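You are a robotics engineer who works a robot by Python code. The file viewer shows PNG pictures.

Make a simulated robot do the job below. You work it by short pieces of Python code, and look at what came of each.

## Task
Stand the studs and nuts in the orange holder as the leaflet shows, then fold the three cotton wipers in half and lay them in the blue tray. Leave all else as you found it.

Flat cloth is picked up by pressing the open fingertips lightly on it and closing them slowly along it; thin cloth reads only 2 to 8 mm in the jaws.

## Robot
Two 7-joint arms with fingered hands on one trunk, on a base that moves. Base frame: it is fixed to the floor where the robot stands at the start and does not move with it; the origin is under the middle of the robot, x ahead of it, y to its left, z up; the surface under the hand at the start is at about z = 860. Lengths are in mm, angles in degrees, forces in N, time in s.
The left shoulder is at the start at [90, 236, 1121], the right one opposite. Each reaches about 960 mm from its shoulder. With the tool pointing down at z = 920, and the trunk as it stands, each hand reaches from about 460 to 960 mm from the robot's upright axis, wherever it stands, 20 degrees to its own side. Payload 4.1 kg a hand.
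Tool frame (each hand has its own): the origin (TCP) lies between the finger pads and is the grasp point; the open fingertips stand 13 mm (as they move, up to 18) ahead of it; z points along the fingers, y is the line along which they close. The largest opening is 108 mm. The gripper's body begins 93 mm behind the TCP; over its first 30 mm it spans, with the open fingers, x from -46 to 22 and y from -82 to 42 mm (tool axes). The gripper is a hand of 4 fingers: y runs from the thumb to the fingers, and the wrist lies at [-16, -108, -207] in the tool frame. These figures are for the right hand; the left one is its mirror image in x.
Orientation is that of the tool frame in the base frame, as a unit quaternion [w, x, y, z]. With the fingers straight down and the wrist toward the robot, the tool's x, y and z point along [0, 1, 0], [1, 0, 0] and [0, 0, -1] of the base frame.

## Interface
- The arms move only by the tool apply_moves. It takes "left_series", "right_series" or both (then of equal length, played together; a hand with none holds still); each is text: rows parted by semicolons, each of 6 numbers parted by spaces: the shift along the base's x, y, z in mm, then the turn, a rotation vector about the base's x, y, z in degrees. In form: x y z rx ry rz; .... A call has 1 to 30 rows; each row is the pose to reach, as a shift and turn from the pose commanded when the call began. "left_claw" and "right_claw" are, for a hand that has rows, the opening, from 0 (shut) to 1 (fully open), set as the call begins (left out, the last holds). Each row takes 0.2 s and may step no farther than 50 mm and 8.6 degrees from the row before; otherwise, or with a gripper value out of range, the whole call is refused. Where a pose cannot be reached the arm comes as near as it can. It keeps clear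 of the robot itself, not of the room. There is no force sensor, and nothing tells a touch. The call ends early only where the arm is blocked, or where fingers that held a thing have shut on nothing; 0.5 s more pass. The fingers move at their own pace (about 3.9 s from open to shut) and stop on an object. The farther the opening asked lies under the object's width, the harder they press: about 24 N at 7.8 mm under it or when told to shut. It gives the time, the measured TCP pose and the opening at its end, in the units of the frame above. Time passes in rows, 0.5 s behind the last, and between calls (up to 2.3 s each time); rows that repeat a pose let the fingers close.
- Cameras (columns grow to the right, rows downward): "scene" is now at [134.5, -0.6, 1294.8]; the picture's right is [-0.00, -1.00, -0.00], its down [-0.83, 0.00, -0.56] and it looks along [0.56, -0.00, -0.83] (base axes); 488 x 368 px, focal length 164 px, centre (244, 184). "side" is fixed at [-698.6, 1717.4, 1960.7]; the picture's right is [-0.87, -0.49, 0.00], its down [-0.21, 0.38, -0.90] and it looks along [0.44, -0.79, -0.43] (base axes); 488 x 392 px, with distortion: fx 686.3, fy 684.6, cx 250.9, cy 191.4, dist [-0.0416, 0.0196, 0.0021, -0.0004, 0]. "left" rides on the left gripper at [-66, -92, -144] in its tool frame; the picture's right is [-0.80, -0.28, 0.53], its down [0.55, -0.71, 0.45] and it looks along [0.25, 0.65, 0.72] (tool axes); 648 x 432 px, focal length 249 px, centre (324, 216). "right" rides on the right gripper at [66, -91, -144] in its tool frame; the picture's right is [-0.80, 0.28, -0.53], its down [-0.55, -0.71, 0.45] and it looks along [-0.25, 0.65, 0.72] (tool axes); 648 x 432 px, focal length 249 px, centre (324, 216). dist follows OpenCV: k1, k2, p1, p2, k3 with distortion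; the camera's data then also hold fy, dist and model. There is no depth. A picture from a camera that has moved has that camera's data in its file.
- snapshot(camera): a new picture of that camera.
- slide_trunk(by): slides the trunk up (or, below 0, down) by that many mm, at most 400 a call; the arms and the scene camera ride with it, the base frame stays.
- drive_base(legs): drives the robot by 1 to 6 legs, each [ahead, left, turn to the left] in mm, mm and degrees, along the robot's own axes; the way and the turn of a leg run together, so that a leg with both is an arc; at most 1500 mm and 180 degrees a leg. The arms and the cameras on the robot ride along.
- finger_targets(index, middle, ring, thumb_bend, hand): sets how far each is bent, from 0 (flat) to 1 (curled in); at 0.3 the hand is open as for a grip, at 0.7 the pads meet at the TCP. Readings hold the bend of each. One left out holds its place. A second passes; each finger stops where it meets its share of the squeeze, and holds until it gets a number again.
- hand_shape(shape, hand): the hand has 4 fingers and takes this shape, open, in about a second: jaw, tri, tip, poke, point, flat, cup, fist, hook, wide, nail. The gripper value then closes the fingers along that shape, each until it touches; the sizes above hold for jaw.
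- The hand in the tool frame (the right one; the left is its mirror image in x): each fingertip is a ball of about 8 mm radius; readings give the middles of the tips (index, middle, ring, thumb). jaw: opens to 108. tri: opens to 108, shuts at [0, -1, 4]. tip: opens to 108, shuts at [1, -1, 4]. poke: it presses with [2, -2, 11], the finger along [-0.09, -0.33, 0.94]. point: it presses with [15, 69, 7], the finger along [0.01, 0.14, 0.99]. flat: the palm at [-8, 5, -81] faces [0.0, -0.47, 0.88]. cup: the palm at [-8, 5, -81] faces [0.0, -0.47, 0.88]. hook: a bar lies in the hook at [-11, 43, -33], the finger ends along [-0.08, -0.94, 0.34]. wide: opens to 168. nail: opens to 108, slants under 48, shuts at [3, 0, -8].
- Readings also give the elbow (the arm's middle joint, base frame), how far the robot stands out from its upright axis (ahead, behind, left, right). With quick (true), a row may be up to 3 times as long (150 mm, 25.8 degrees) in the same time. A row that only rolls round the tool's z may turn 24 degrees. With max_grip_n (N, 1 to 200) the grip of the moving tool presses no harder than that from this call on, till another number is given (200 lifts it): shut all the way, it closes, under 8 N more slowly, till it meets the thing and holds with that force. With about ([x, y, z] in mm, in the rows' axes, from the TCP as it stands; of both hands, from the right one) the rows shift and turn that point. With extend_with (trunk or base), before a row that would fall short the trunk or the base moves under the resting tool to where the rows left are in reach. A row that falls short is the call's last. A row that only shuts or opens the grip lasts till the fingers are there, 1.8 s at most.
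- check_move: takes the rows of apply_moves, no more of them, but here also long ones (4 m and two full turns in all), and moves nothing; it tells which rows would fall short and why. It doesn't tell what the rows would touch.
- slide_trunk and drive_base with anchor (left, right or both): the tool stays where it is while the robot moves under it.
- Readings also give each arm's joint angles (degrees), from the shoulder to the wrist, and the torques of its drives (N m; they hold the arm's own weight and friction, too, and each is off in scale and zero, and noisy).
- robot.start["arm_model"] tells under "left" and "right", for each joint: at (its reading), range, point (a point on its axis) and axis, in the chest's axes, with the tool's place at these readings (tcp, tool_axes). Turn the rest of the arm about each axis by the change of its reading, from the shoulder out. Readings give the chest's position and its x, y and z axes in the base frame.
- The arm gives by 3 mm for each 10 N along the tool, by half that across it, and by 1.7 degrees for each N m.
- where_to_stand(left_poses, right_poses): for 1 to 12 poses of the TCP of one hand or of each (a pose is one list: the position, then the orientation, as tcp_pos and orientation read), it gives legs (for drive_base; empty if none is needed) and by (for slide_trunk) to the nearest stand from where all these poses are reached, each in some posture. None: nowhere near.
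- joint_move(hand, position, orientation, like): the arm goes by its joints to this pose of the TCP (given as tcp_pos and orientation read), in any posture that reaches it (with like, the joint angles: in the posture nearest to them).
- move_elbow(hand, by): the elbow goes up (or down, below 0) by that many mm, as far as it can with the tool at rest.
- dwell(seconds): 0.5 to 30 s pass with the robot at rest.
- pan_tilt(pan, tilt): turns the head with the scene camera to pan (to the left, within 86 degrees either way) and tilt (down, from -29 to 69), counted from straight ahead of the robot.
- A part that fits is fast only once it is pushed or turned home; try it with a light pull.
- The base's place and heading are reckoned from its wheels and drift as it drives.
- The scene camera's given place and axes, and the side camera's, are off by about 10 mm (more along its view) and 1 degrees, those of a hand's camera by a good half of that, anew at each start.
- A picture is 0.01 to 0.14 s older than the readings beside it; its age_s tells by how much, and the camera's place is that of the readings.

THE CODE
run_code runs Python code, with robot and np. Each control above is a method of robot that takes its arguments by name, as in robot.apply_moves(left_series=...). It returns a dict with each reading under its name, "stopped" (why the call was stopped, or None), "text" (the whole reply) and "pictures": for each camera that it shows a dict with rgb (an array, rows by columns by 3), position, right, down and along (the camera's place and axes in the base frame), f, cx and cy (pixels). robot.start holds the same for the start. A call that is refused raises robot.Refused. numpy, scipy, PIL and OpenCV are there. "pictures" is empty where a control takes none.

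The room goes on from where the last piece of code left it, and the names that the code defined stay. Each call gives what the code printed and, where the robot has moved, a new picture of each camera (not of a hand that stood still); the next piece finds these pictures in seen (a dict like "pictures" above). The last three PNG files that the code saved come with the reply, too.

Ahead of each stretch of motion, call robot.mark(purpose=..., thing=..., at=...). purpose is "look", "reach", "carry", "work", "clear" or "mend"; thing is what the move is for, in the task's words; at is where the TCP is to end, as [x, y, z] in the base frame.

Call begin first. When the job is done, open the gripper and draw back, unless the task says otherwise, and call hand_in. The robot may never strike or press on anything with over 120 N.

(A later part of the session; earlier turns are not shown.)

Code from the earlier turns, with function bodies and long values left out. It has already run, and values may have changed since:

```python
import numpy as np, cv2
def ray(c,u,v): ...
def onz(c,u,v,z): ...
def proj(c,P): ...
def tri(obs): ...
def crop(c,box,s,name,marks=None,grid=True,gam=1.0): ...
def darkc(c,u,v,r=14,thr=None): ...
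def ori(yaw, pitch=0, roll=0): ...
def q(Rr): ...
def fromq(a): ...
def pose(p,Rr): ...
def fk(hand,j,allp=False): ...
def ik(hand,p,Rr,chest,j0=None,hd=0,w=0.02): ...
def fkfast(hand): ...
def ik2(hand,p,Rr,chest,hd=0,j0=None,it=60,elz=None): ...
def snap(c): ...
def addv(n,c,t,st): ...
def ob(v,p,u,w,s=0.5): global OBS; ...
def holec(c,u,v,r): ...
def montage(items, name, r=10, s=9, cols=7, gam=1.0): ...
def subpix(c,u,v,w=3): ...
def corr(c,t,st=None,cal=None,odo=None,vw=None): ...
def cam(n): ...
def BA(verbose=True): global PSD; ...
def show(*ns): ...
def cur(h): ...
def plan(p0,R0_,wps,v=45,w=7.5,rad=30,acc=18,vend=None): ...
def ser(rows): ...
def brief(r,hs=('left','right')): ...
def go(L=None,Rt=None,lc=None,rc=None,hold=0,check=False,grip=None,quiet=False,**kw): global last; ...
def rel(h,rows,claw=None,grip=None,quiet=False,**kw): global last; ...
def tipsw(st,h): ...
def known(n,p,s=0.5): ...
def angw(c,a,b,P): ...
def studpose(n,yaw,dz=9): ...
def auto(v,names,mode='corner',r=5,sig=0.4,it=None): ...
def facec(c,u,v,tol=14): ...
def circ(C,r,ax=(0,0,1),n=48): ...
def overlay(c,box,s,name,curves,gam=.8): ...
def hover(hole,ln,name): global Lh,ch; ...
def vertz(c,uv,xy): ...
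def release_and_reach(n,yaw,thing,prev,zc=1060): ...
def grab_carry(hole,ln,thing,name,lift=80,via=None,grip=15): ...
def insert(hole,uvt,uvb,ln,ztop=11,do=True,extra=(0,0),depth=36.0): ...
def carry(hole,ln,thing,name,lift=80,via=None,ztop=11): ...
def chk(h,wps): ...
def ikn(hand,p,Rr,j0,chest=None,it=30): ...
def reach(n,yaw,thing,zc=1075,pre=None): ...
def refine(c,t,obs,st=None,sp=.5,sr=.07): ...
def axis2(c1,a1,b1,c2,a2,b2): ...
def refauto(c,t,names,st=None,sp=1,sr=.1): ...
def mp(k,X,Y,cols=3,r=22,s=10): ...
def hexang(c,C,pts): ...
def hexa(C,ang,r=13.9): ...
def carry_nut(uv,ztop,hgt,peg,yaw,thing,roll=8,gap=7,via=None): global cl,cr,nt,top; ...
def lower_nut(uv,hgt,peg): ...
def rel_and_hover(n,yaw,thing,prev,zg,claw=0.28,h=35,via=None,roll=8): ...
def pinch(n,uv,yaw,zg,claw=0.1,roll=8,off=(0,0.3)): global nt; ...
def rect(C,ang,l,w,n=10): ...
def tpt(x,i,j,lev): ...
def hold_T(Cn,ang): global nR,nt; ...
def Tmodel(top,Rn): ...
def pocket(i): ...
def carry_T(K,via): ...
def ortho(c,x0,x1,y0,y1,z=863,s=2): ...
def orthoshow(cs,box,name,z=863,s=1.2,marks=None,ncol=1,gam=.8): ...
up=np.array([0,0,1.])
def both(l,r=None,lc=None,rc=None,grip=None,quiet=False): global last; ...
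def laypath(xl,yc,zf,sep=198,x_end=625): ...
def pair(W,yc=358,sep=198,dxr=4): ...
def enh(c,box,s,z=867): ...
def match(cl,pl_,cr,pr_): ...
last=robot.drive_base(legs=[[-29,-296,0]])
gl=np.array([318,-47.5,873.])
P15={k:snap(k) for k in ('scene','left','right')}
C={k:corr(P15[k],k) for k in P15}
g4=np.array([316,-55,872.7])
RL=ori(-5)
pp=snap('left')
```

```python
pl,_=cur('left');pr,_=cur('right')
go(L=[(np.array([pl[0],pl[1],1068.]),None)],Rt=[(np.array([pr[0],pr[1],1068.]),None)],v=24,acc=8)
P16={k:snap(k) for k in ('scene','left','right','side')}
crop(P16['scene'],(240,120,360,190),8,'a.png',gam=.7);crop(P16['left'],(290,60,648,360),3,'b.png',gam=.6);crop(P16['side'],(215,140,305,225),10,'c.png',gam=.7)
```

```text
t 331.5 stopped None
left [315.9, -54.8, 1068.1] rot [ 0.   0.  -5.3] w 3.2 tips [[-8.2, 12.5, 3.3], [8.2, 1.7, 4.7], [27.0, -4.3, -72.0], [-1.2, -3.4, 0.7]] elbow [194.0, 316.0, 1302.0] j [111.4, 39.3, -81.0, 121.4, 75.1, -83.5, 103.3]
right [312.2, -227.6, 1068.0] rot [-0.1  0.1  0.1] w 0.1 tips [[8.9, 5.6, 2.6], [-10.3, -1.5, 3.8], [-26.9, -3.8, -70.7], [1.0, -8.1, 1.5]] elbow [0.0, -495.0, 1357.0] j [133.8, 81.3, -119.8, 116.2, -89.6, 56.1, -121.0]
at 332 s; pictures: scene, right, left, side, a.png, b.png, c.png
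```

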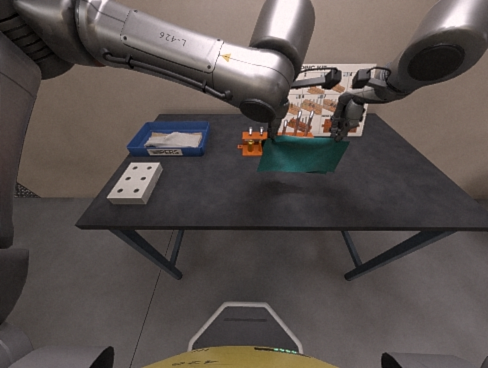

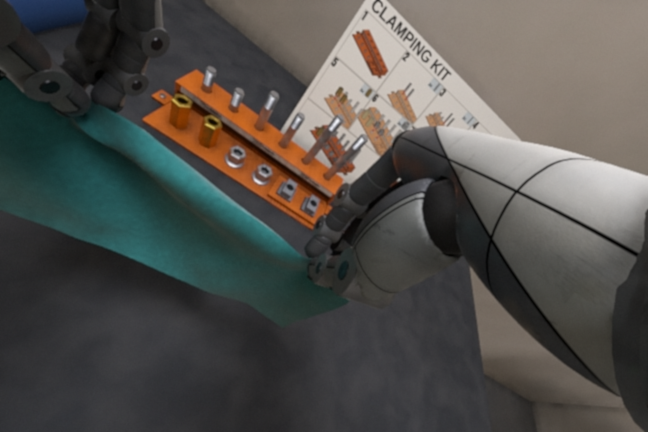

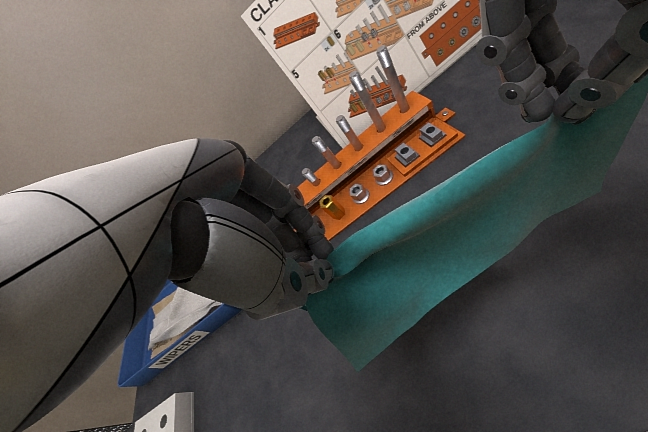

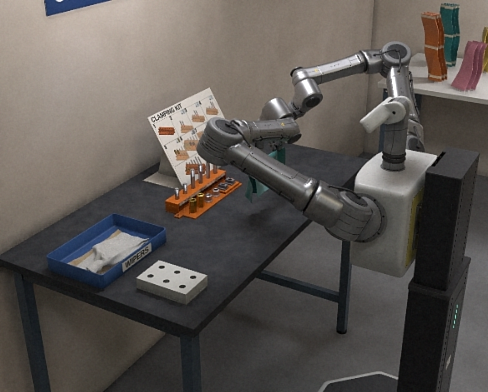

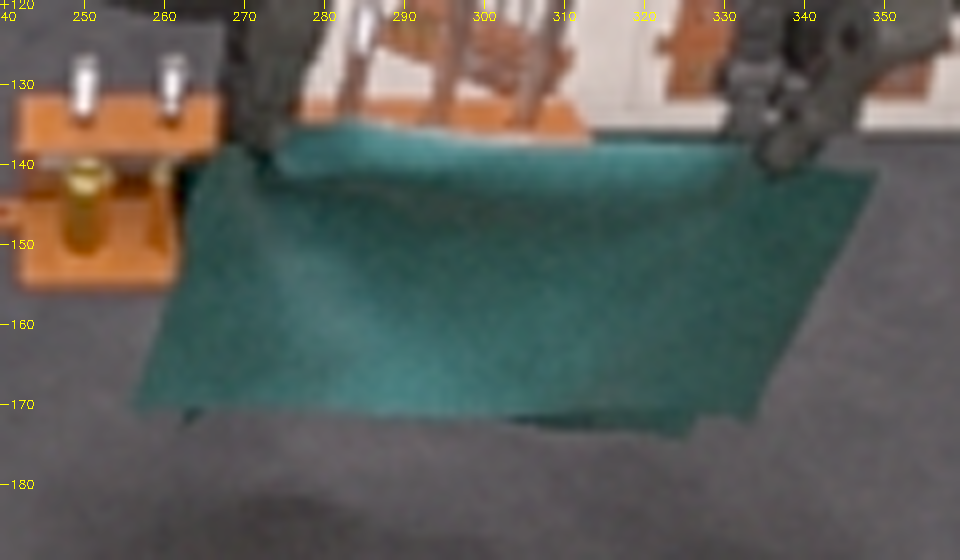

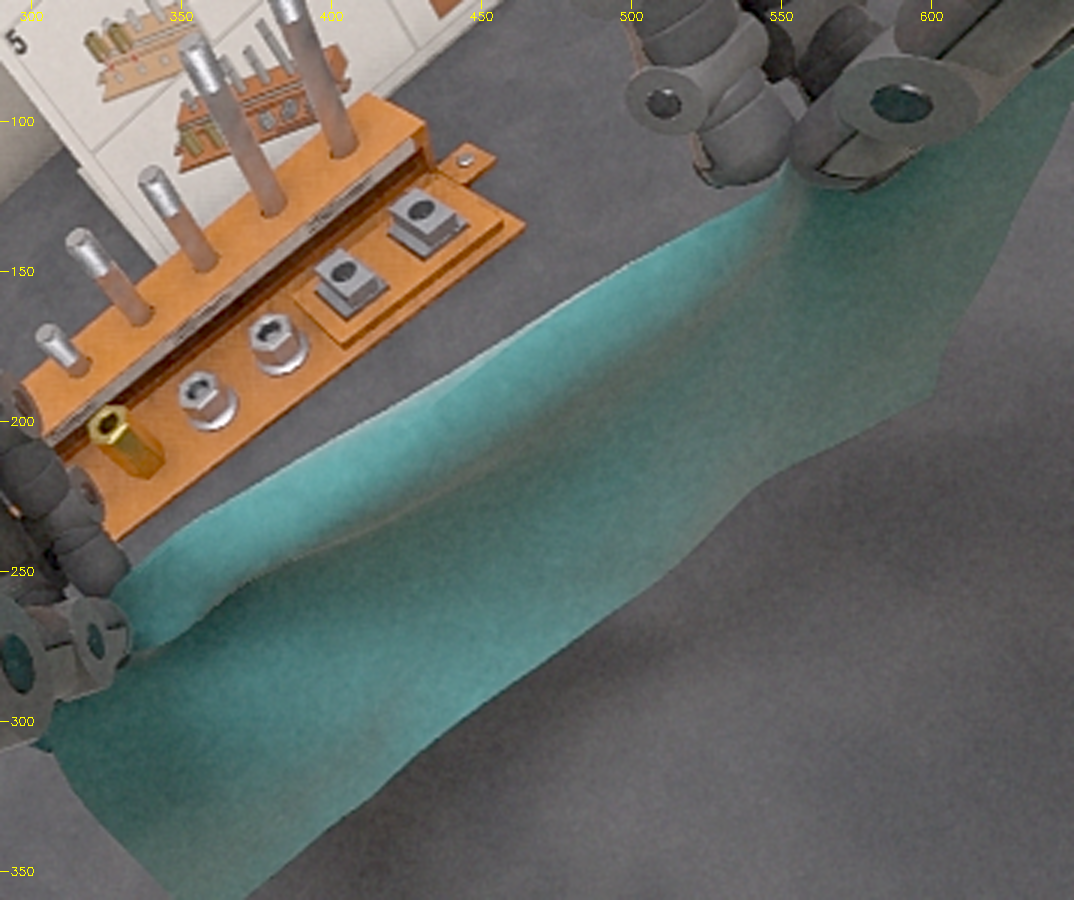

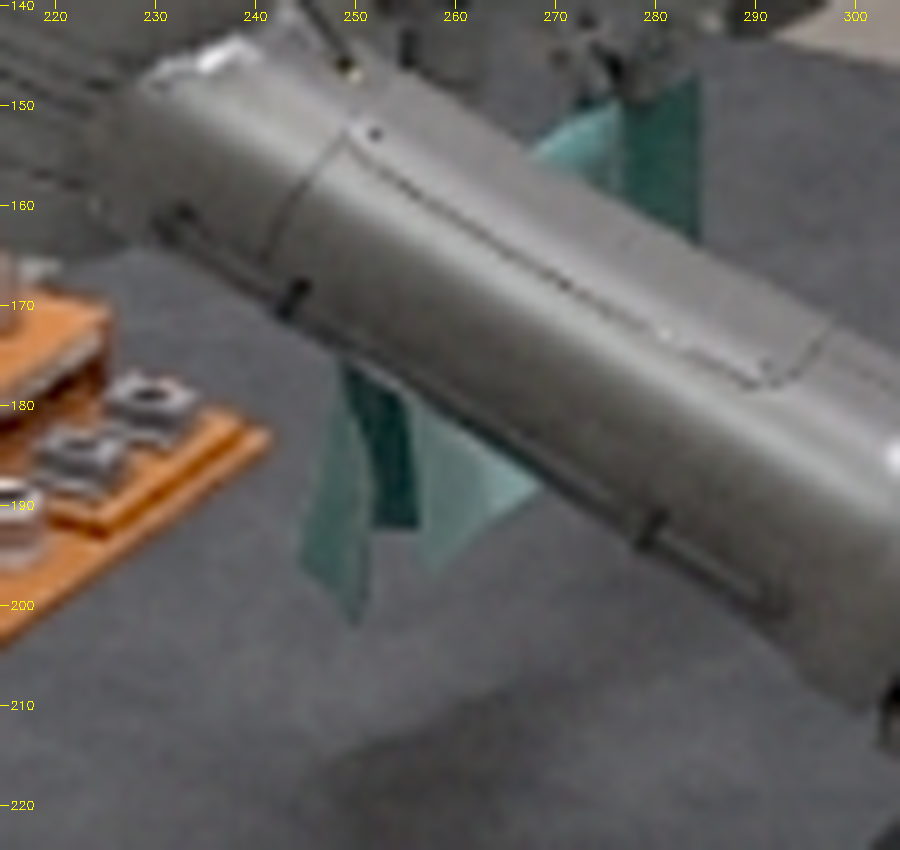

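```python
C={k:corr(P16[k],k) for k in P16}
print('NL',tri([(C['left'],360,371),(C['scene'],256,170.5),(C['side'],257.5,197)]))
print('FL',tri([(C['scene'],262.5,172.5),(C['side'],250,202.5)]))
print('NR',tri([(C['left'],600,192),(C['scene'],333.5,172),(C['right'],283,325)]))
for z in (910,920,930,940): print('FR if z',z,onz(C['scene'],325.5,174.5,z).round(),'flute',onz(C['side'],244.5,196,z).round(), 'dark edge',onz(C['side'],254,192.5,z).round())
crop(P16['right'],(200,240,360,340),6,'a.png',gam=.5)
```

```text
NL (array([267.62, -15.1 , 979.89]), [array([-2.8, -0.9]), array([0.5, 0.5]), array([ 0.1, -0. ])])
FL (array([308.12, -38.73, 937.44]), [array([ 0. , -0.7]), array([0.4, 0.6])])
NR (array([ 292.32, -257.89,  954.55]), [array([-2.4, -1.3]), array([-0.2, -0.1]), array([-0.5,  2.3])])
FR if z 910 [ 325. -260.  910.] flute [ 380. -123.  910.] dark edge [ 365. -164.  910.]
FR if z 920 [ 315. -253.  920.] flute [ 370. -106.  920.] dark edge [ 355. -146.  920.]
FR if z 930 [ 305. -247.  930.] flute [360. -88. 930.] dark edge [ 345. -128.  930.]
FR if z 940 [ 295. -240.  940.] flute [349. -71. 940.] dark edge [ 335. -110.  940.]
at 332 s; pictures: a.png
```

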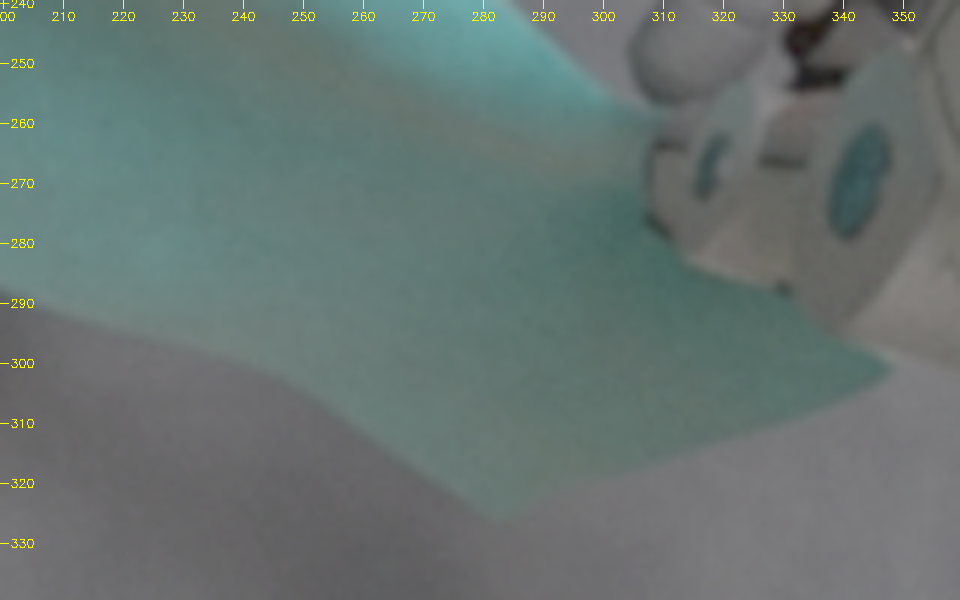

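```python
robot.mark(purpose="carry",thing="green wiper",at=[636,272,905])
bx,by,bh=last['robot x, y, heading']
last=robot.drive_base(legs=[[-200-bx,306-by,0]])
brief(last);print(last['robot x, y, heading'])
P17={k:snap(k) for k in ('scene','left','right','side')}
C={k:corr(P17[k],k) for k in P17}
mk=[[697,518],[697,198],[478,198],[478,518]]
orthoshow([C['scene'],C['left'],C['right']],(440,730,160,550),'a.png',z=912,marks=mk,s=1.3,ncol=3,gam=.6)
```

```text
t 334.9 stopped None
left [352.5, 242.8, 1068.1] rot [ 0.   0.  -5.1] w 3.2 tips [[-8.2, 12.5, 3.3], [8.2, 1.7, 4.7], [27.0, -4.3, -72.0], [-1.2, -3.4, 0.7]] elbow [230.0, 613.0, 1302.0] j [111.4, 39.3, -81.1, 121.3, 75.0, -83.5, 103.3]
right [349.3, 70.3, 1068.0] rot [-0.1  0.1  0.3] w 0.1 tips [[8.9, 5.6, 2.6], [-10.3, -1.5, 3.8], [-26.9, -3.8, -70.7], [1.0, -8.1, 1.5]] elbow [37.0, -197.0, 1357.0] j [133.8, 81.3, -119.8, 116.2, -89.6, 56.1, -121.0]
[-197.1, 310.0, 0.1]
at 335 s; pictures: scene, right, left, side, a.png
```

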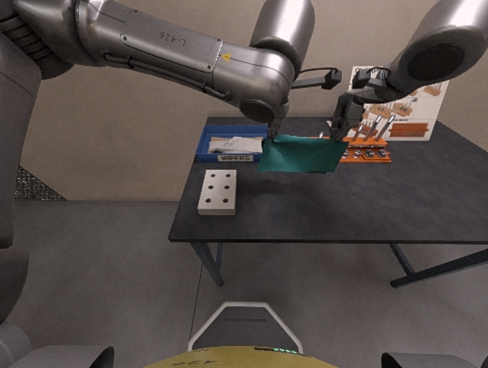

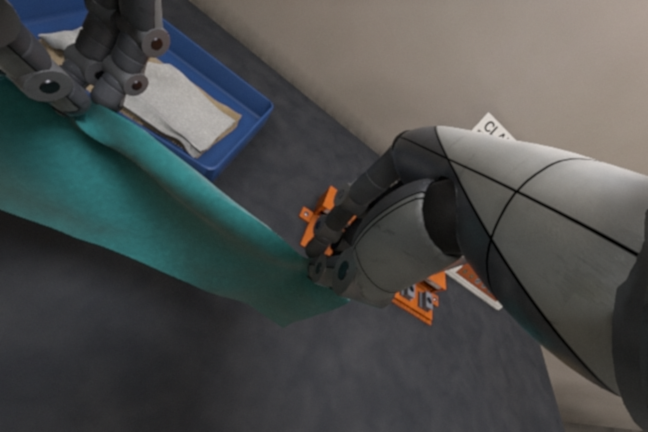

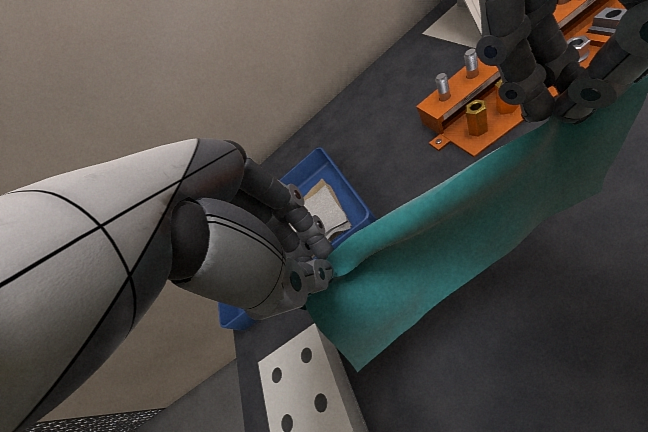

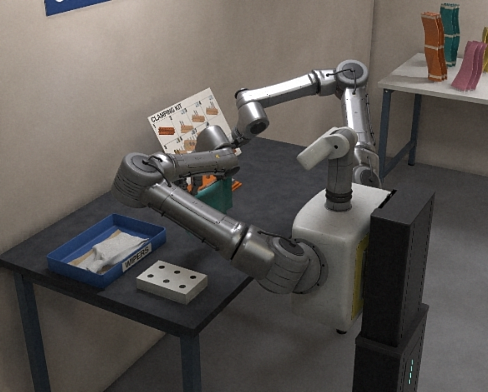

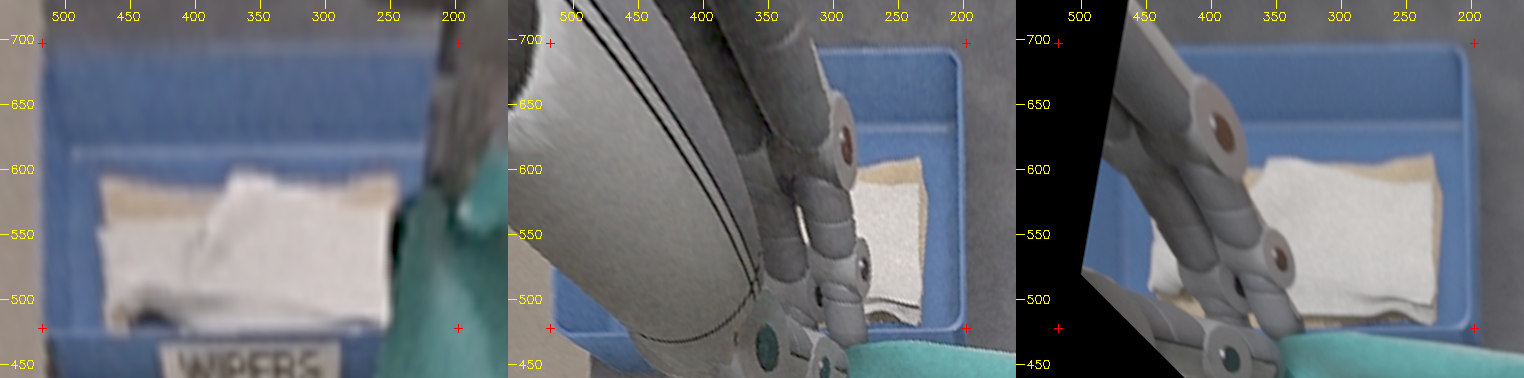

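```python
go(**pair([(455,1071),(498,1066),(511,1028),(543,1001),(570,968)],yc=361,sep=172.5,dxr=0),v=26,acc=8,rad=22)
P18={k:snap(k) for k in ('scene','left','right','side')}
C={k:corr(P18[k],k) for k in P18}
orthoshow([C['left'],C['right']],(470,680,200,520),'a.png',z=882,s=2.6,gam=.55)
crop(P18['side'],(55,215,145,290),11,'b.png',gam=.7)
```

```text
t 342.7 stopped None
left [570.1, 447.4, 968.0] rot [ 0.  -0.2 -5.1] w 3.2 tips [[-8.2, 12.5, 3.3], [8.2, 1.7, 4.7], [27.0, -4.3, -72.0], [-1.2, -3.4, 0.7]] elbow [224.0, 724.0, 1201.0] j [92.5, 51.8, -87.4, 96.6, 65.3, -60.8, 69.1]
right [569.8, 275.6, 968.1] rot [-0.2  0.2  0.3] w 0.1 tips [[8.9, 5.6, 2.6], [-10.3, -1.5, 3.8], [-26.9, -3.8, -70.7], [1.0, -8.1, 1.5]] elbow [241.0, 30.0, 1287.0] j [112.1, 35.9, -112.3, 67.4, -84.1, 48.5, -122.8]
at 343 s; pictures: scene, right, left, side, a.png, b.png
```

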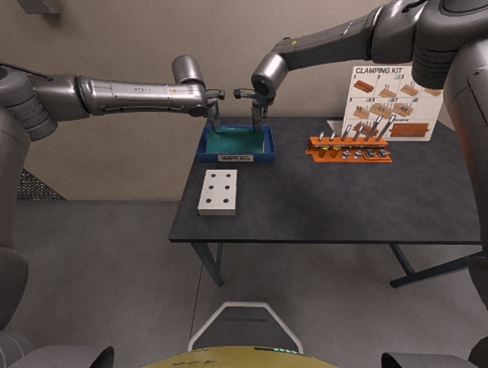

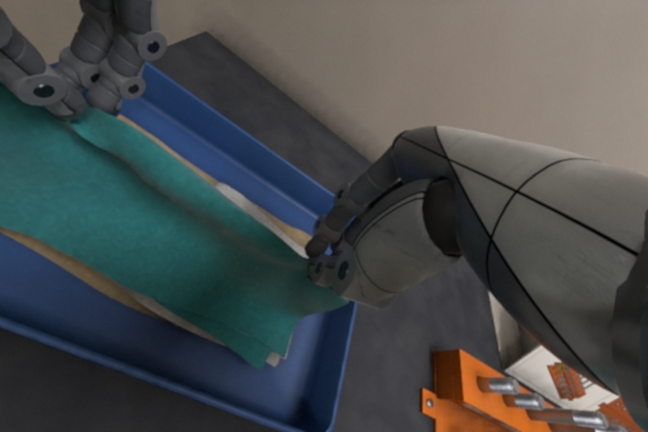

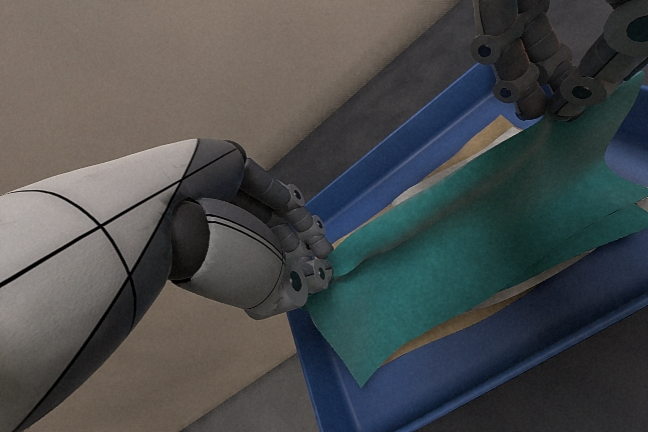

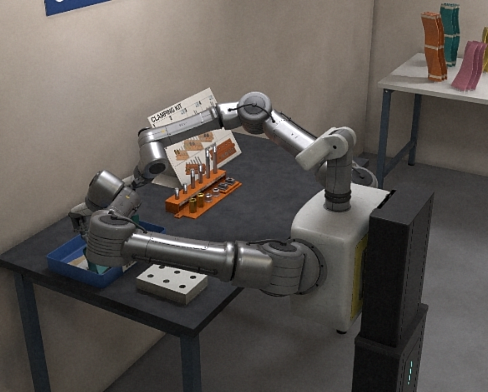

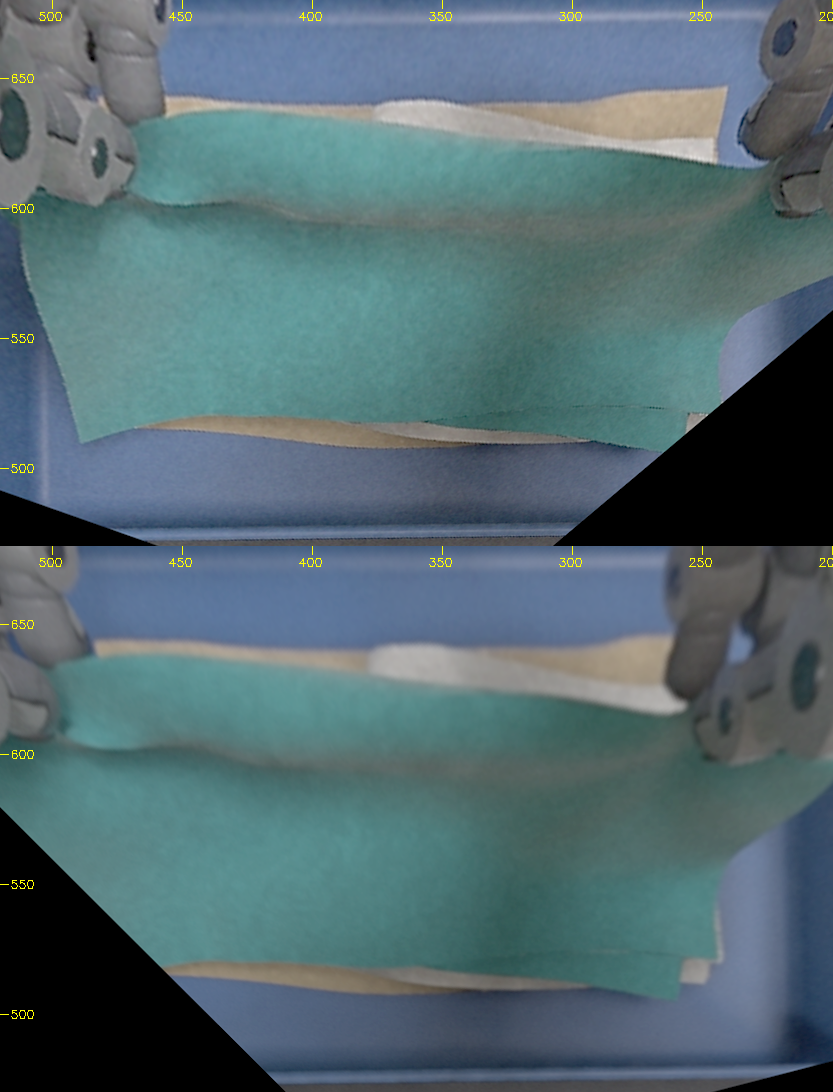

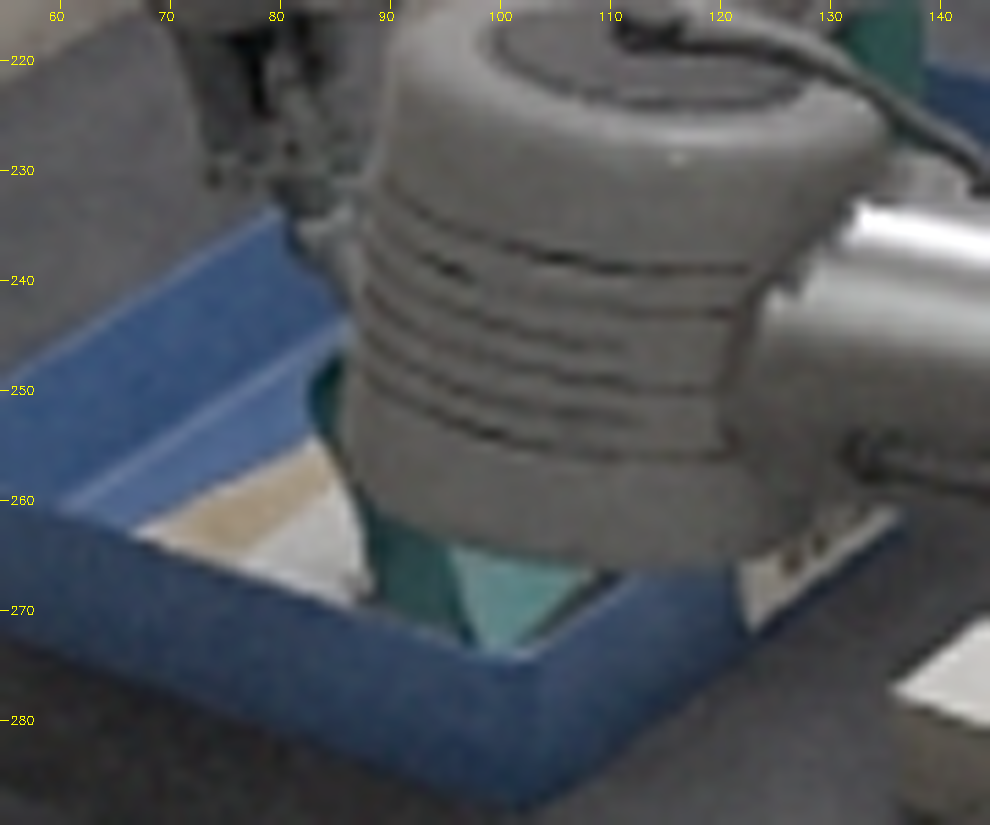

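```python
sd=C['side']
pts=[[x,470,z] for x in (520,540,560,580,600) for z in (885,)]+[[570,470,z] for z in (905,925,945,965)]
print(proj(sd,pts).round(1))
ims=[snap('side')['rgb'].astype(float) for _ in range(4)]
sd2=dict(sd);sd2['rgb']=np.mean(ims,0).astype(np.uint8)
crop(sd2,(72,236,118,282),20,'a.png',gam=.6,marks=proj(sd,pts))
crop(P18['left'],(290,260,480,400),5,'b.png',gam=.5)
crop(P18['scene'],(198,118,280,165),12,'c.png',gam=.6)
```

```text
[[100.9 271.3]
 [ 95.7 269.5]
 [ 90.5 267.7]
 [ 85.3 265.9]
 [ 80.2 264.2]
 [ 87.2 261. ]
 [ 86.4 255.2]
 [ 85.7 249.3]
 [ 85.  243.4]]
at 343 s; pictures: a.png, b.png, c.png
```

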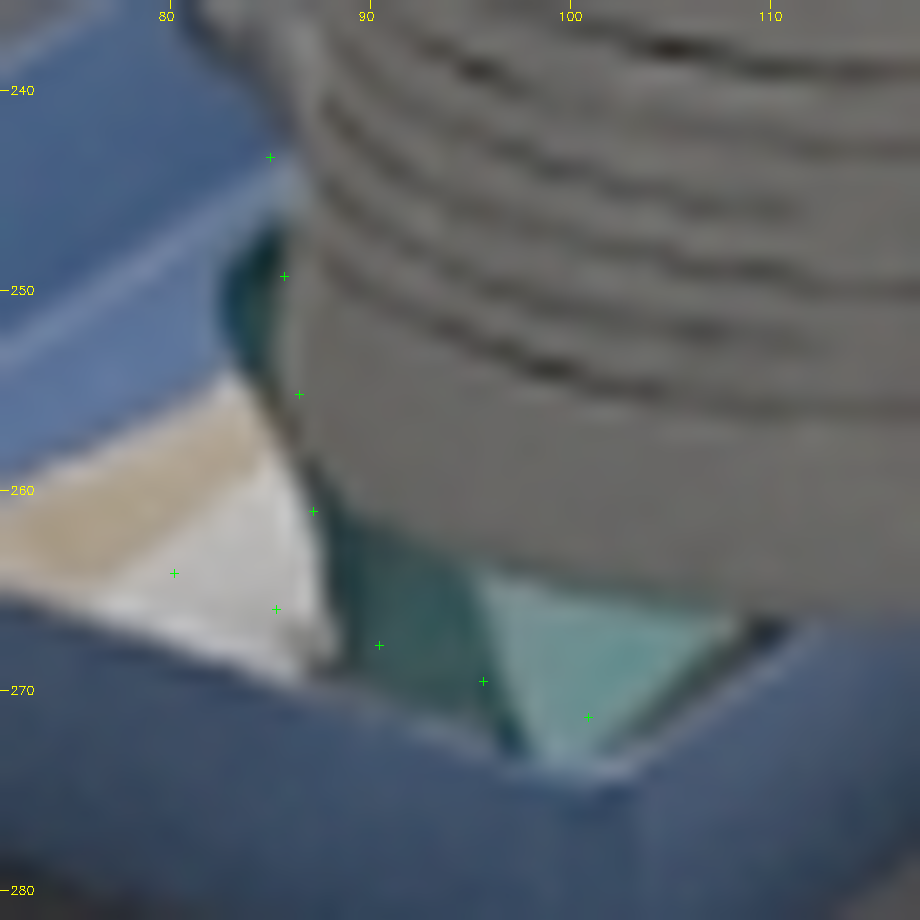

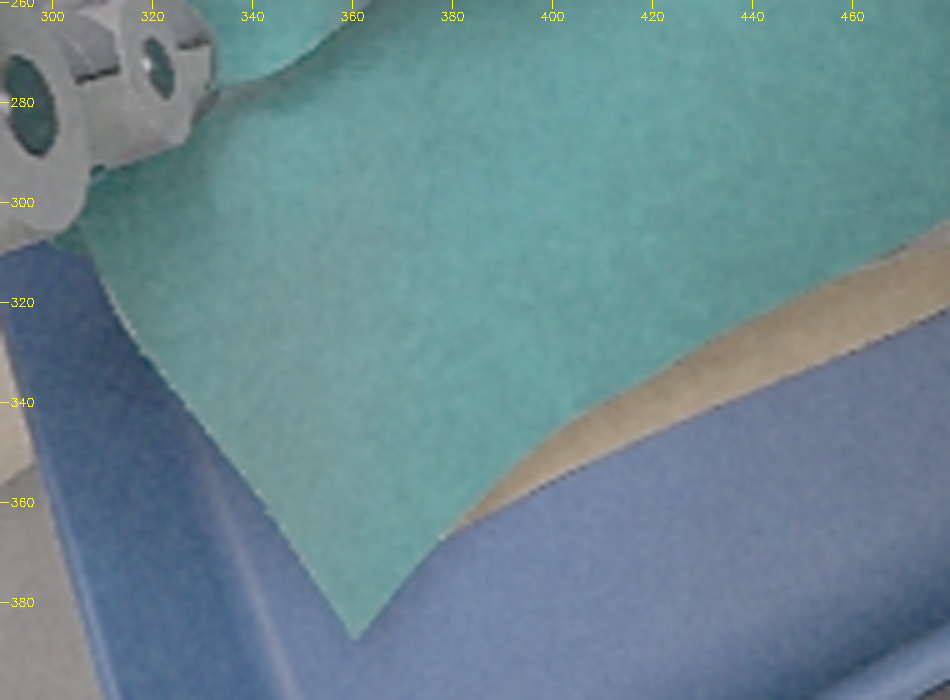

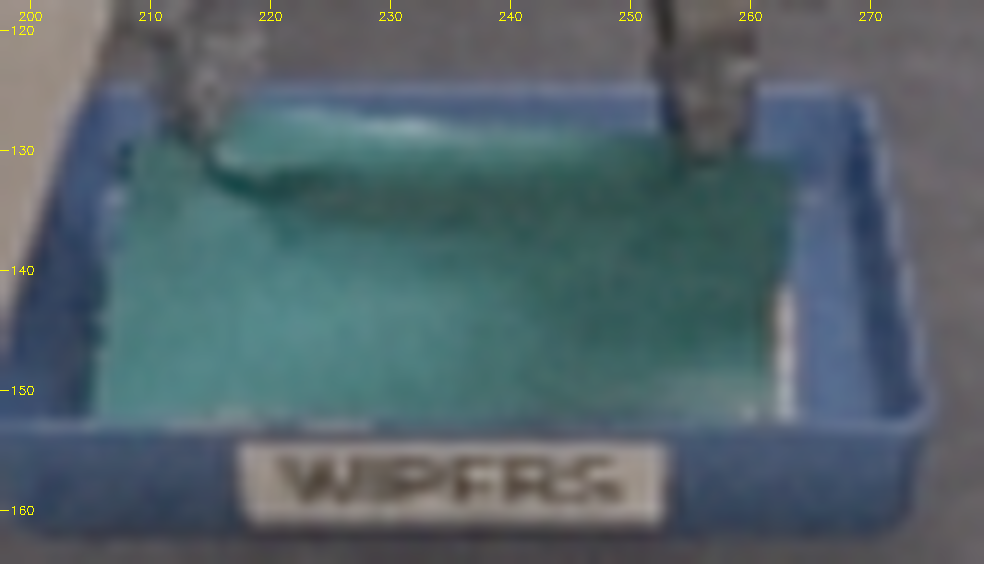

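```python
go(L=[(np.array([603,447.3,930.]),None),(np.array([626,447.3,903.]),None)],Rt=[(np.array([602,274.8,927.]),None),(np.array([625,274.8,898.]),None)],v=20,acc=8,rad=20)
P19={k:snap(k) for k in ('scene','left','right','side')}
C={k:corr(P19[k],k) for k in P19}
orthoshow([C['left'],C['right']],(480,690,200,520),'a.png',z=884,s=2.6,gam=.55)
```

```text
t 344.6 stopped None
left [625.9, 447.9, 903.4] rot [ 0.   0.  -5.1] w 3.2 tips [[-8.2, 12.5, 3.3], [8.2, 1.7, 4.7], [27.0, -4.3, -72.0], [-1.2, -3.4, 0.7]] elbow [248.0, 688.0, 1154.0] j [87.3, 43.8, -88.2, 81.5, 63.7, -54.5, 63.2]
right [625.0, 273.9, 897.1] rot [-0.2  0.3  0.3] w 0.1 tips [[8.9, 5.6, 2.6], [-10.3, -1.5, 3.8], [-26.9, -3.8, -70.7], [1.0, -8.1, 1.5]] elbow [268.0, 57.0, 1213.0] j [102.1, 28.7, -110.7, 51.1, -82.9, 45.2, -131.8]
at 345 s; pictures: scene, right, left, side, a.png
```

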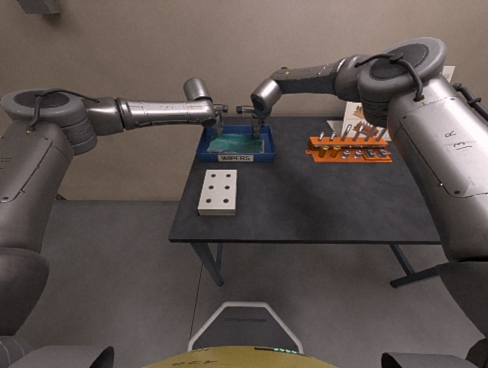

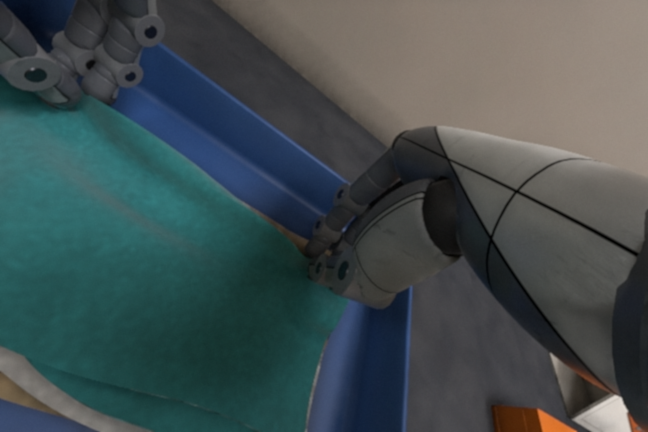

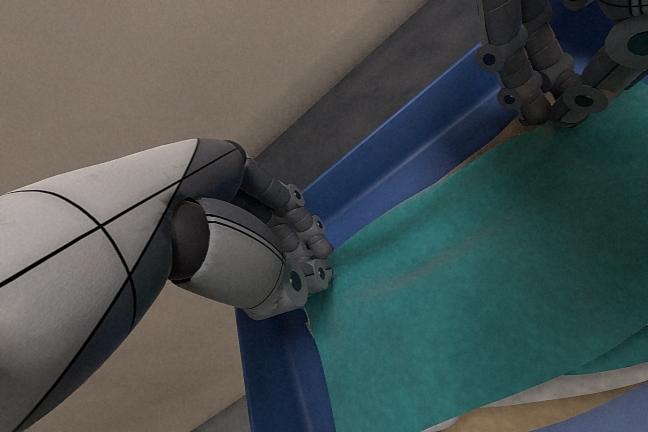

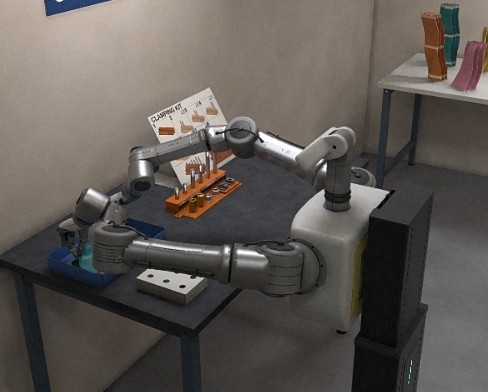

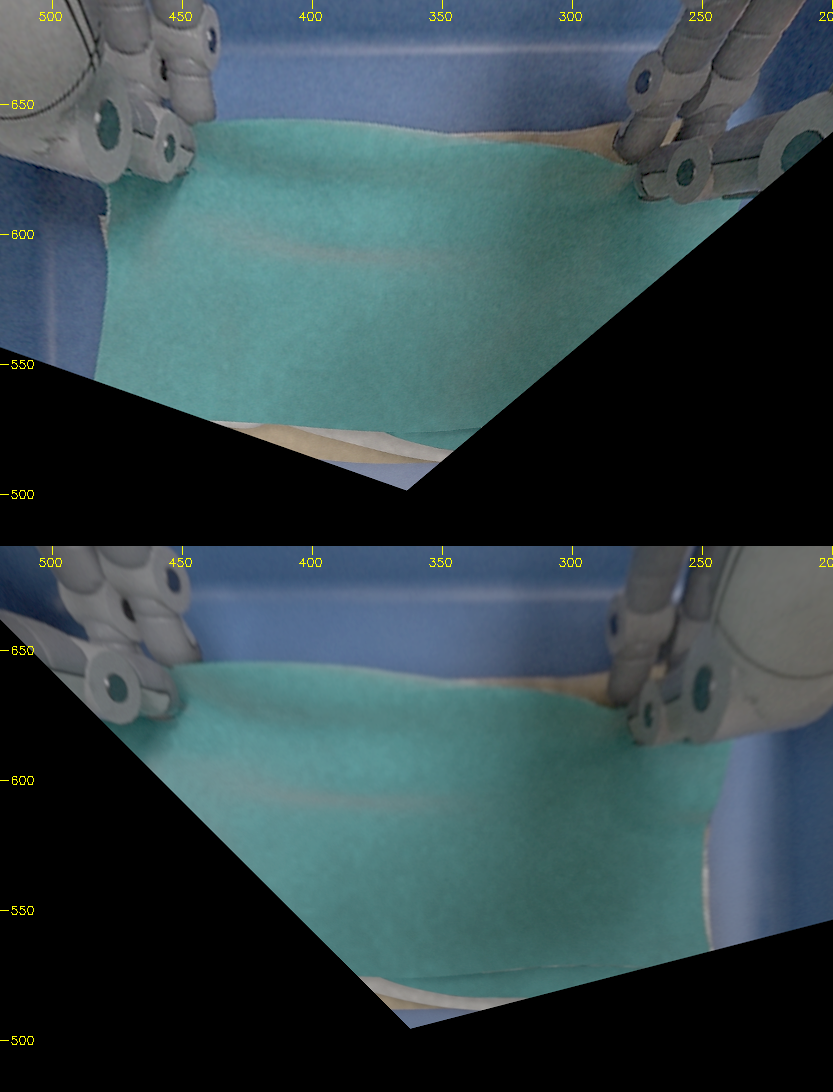

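```python
robot.mark(purpose="clear",thing="green wiper",at=[580,266,975])
both([[0,0,0]]*5+[[0,0,4],[0,0,13],[-3,1,29],[-14,3,48],[-29,6,63],[-40,8,71]],[[0,0,0]]*5+[[0,0,4],[0,0,13],[-3,-1,30],[-14,-3,51],[-29,-6,68],[-40,-8,77]],lc=.3,rc=.3)
P20={k:snap(k) for k in ('scene','left','right','side')}
C={k:corr(P20[k],k) for k in P20}
orthoshow([C['left'],C['right']],(480,690,200,520),'a.png',z=884,s=2.6,gam=.55)
crop(P20['scene'],(195,115,285,170),12,'b.png',gam=.7)
crop(P20['side'],(45,225,150,290),10,'c.png',gam=.7)
```

```text
t 348.1 stopped None
left [585.6, 455.9, 973.8] rot [-0.1 -0.2 -5.1] w 32.3 tips [[-9.0, 23.1, 4.4], [10.0, 23.9, 3.8], [27.0, -7.8, -59.9], [2.3, -26.0, 3.6]] elbow [227.0, 721.0, 1200.0] j [92.4, 51.1, -86.6, 92.9, 66.8, -60.2, 65.6]
right [585.1, 266.3, 975.3] rot [-0.2  0.   0.2] w 33.7 tips [[9.3, 23.9, 4.1], [-9.0, 23.2, 4.4], [-27.3, -6.9, -60.0], [-2.2, -24.8, 2.9]] elbow [243.0, 29.0, 1283.0] j [111.3, 35.9, -112.1, 63.9, -81.9, 48.5, -127.1]
at 348 s; pictures: scene, right, left, side, a.png, b.png, c.png
```

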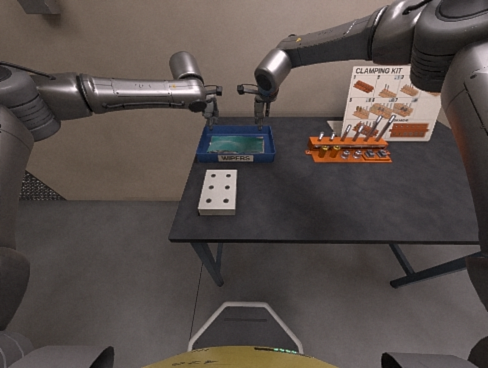

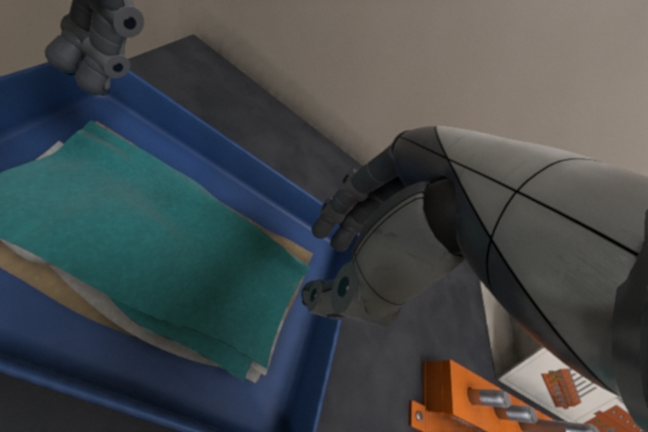

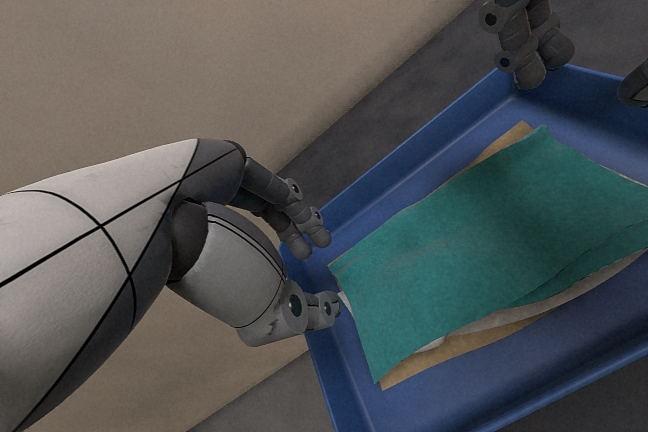

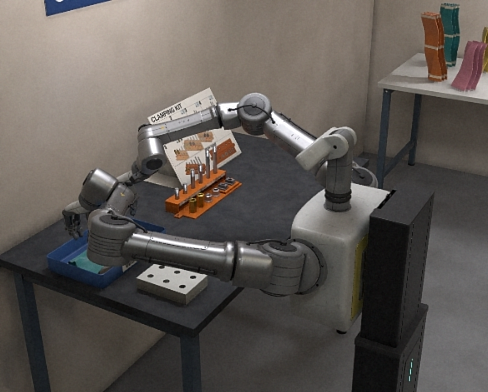

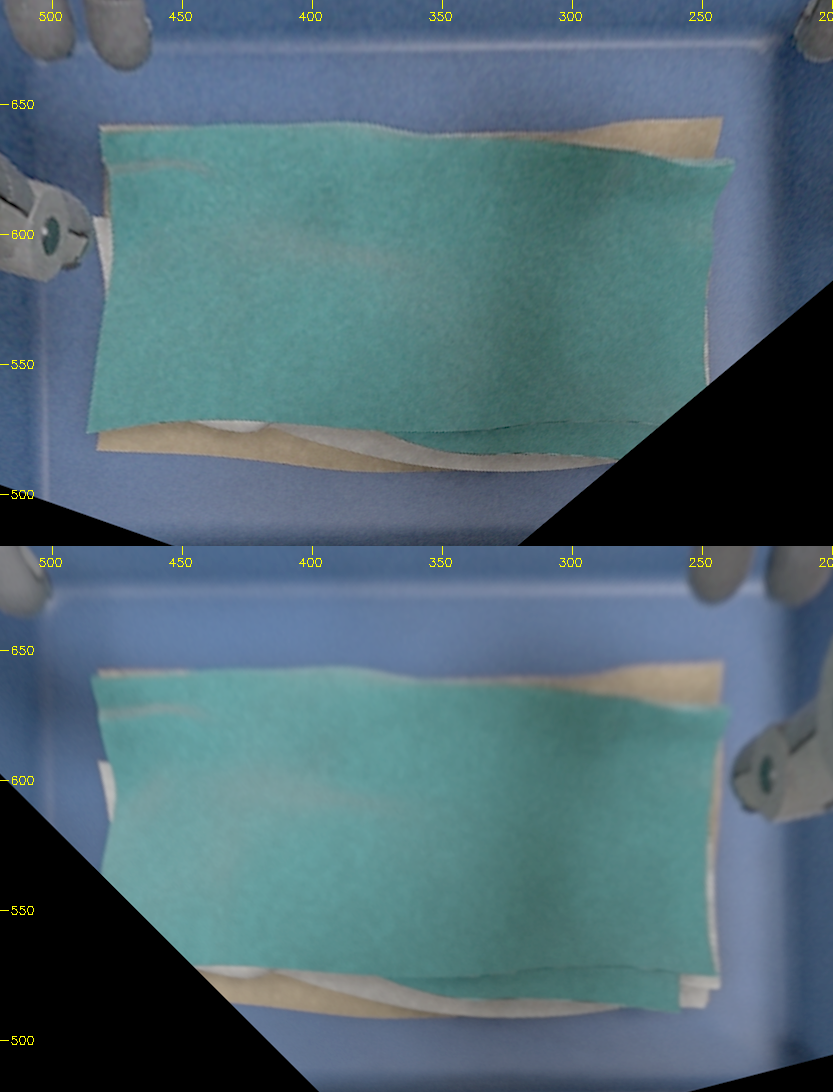

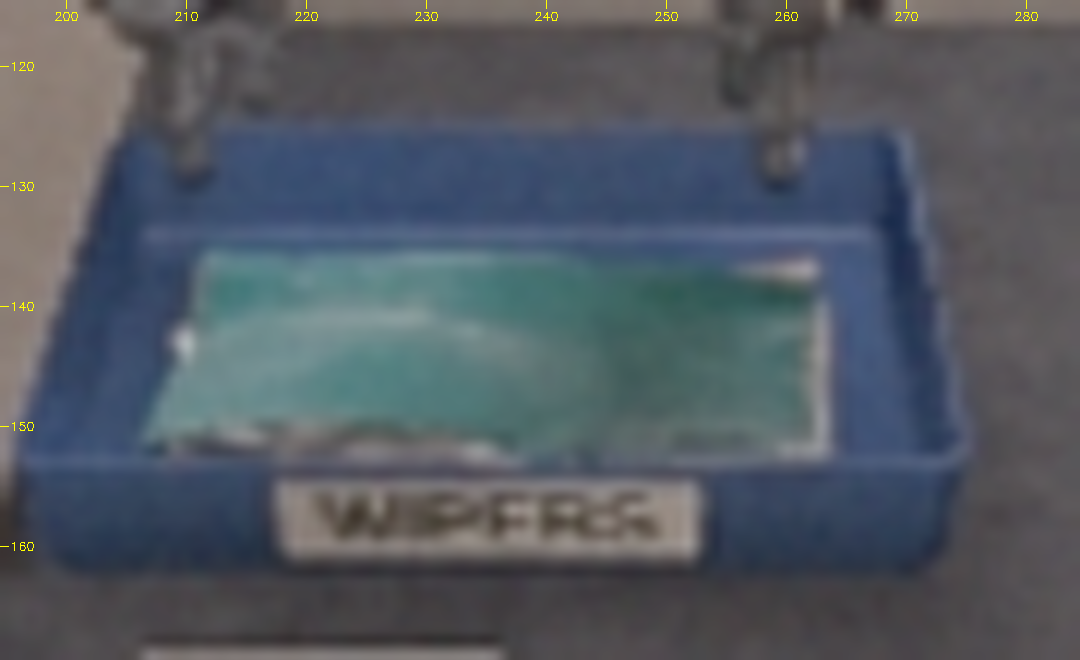

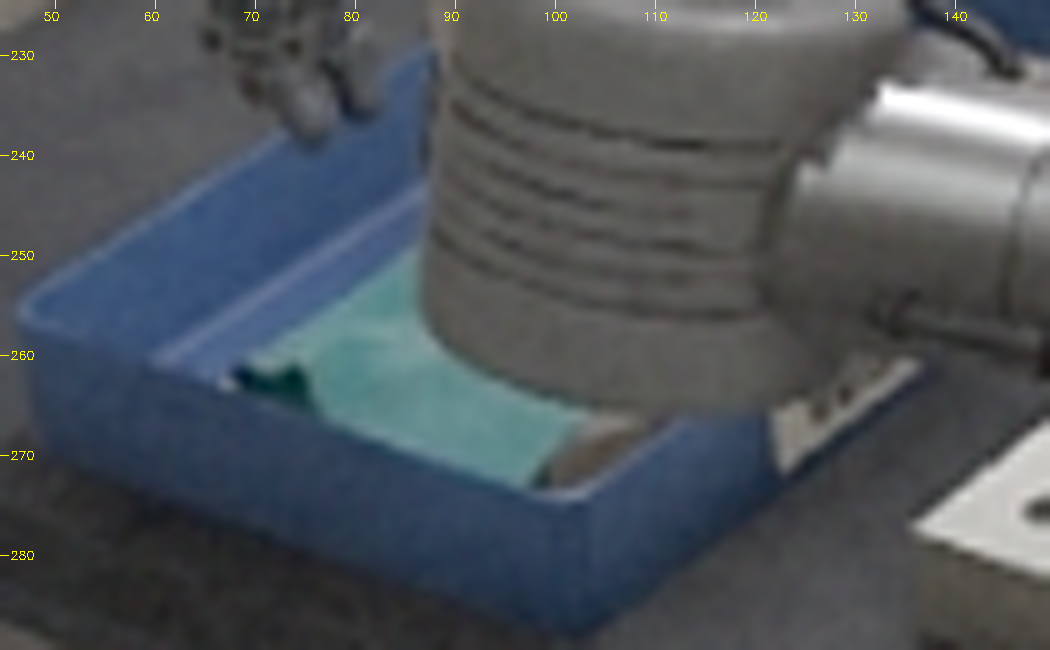

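```python
crop(P20['left'],(315,240,480,400),6,'a.png',gam=.55)
robot.mark(purpose="clear",thing="hands",at=[400,110,1050])
go(L=[(np.array([520,500,1020.]),None),(np.array([420,530,1050.]),ori(0))],Rt=[(np.array([505,215,1020.]),None),(np.array([400,110,1050.]),ori(0))],lc=1,rc=1,v=35,acc=12,hold=5)
F={k:snap(k) for k in ('scene','left','right','side')}
crop(F['side'],(40,205,180,300),8,'b.png',gam=.7)
crop(F['left'],(300,60,560,300),4,'c.png',gam=.6)
```

```text
t 351.1 stopped None
left [420.3, 529.9, 1050.3] rot [-0.1  0.1  0. ] w 105.6 tips [[-9.2, 61.2, 3.4], [8.5, 61.7, 4.8], [27.0, -7.8, -59.9], [7.4, -60.3, 2.1]] elbow [115.0, 831.0, 1256.0] j [98.0, 75.7, -82.9, 127.4, 71.1, -71.7, 78.4]
right [399.8, 109.9, 1049.6] rot [-0.2  0.1  0.3] w 106.5 tips [[10.5, 61.1, 3.4], [-9.2, 61.4, 4.0], [-27.3, -6.9, -60.0], [-6.7, -61.9, 1.9]] elbow [92.0, -153.0, 1364.0] j [128.7, 71.1, -118.4, 108.3, -89.9, 52.3, -118.1]
at 351 s; pictures: scene, right, left, side, a.png, b.png, c.png
```

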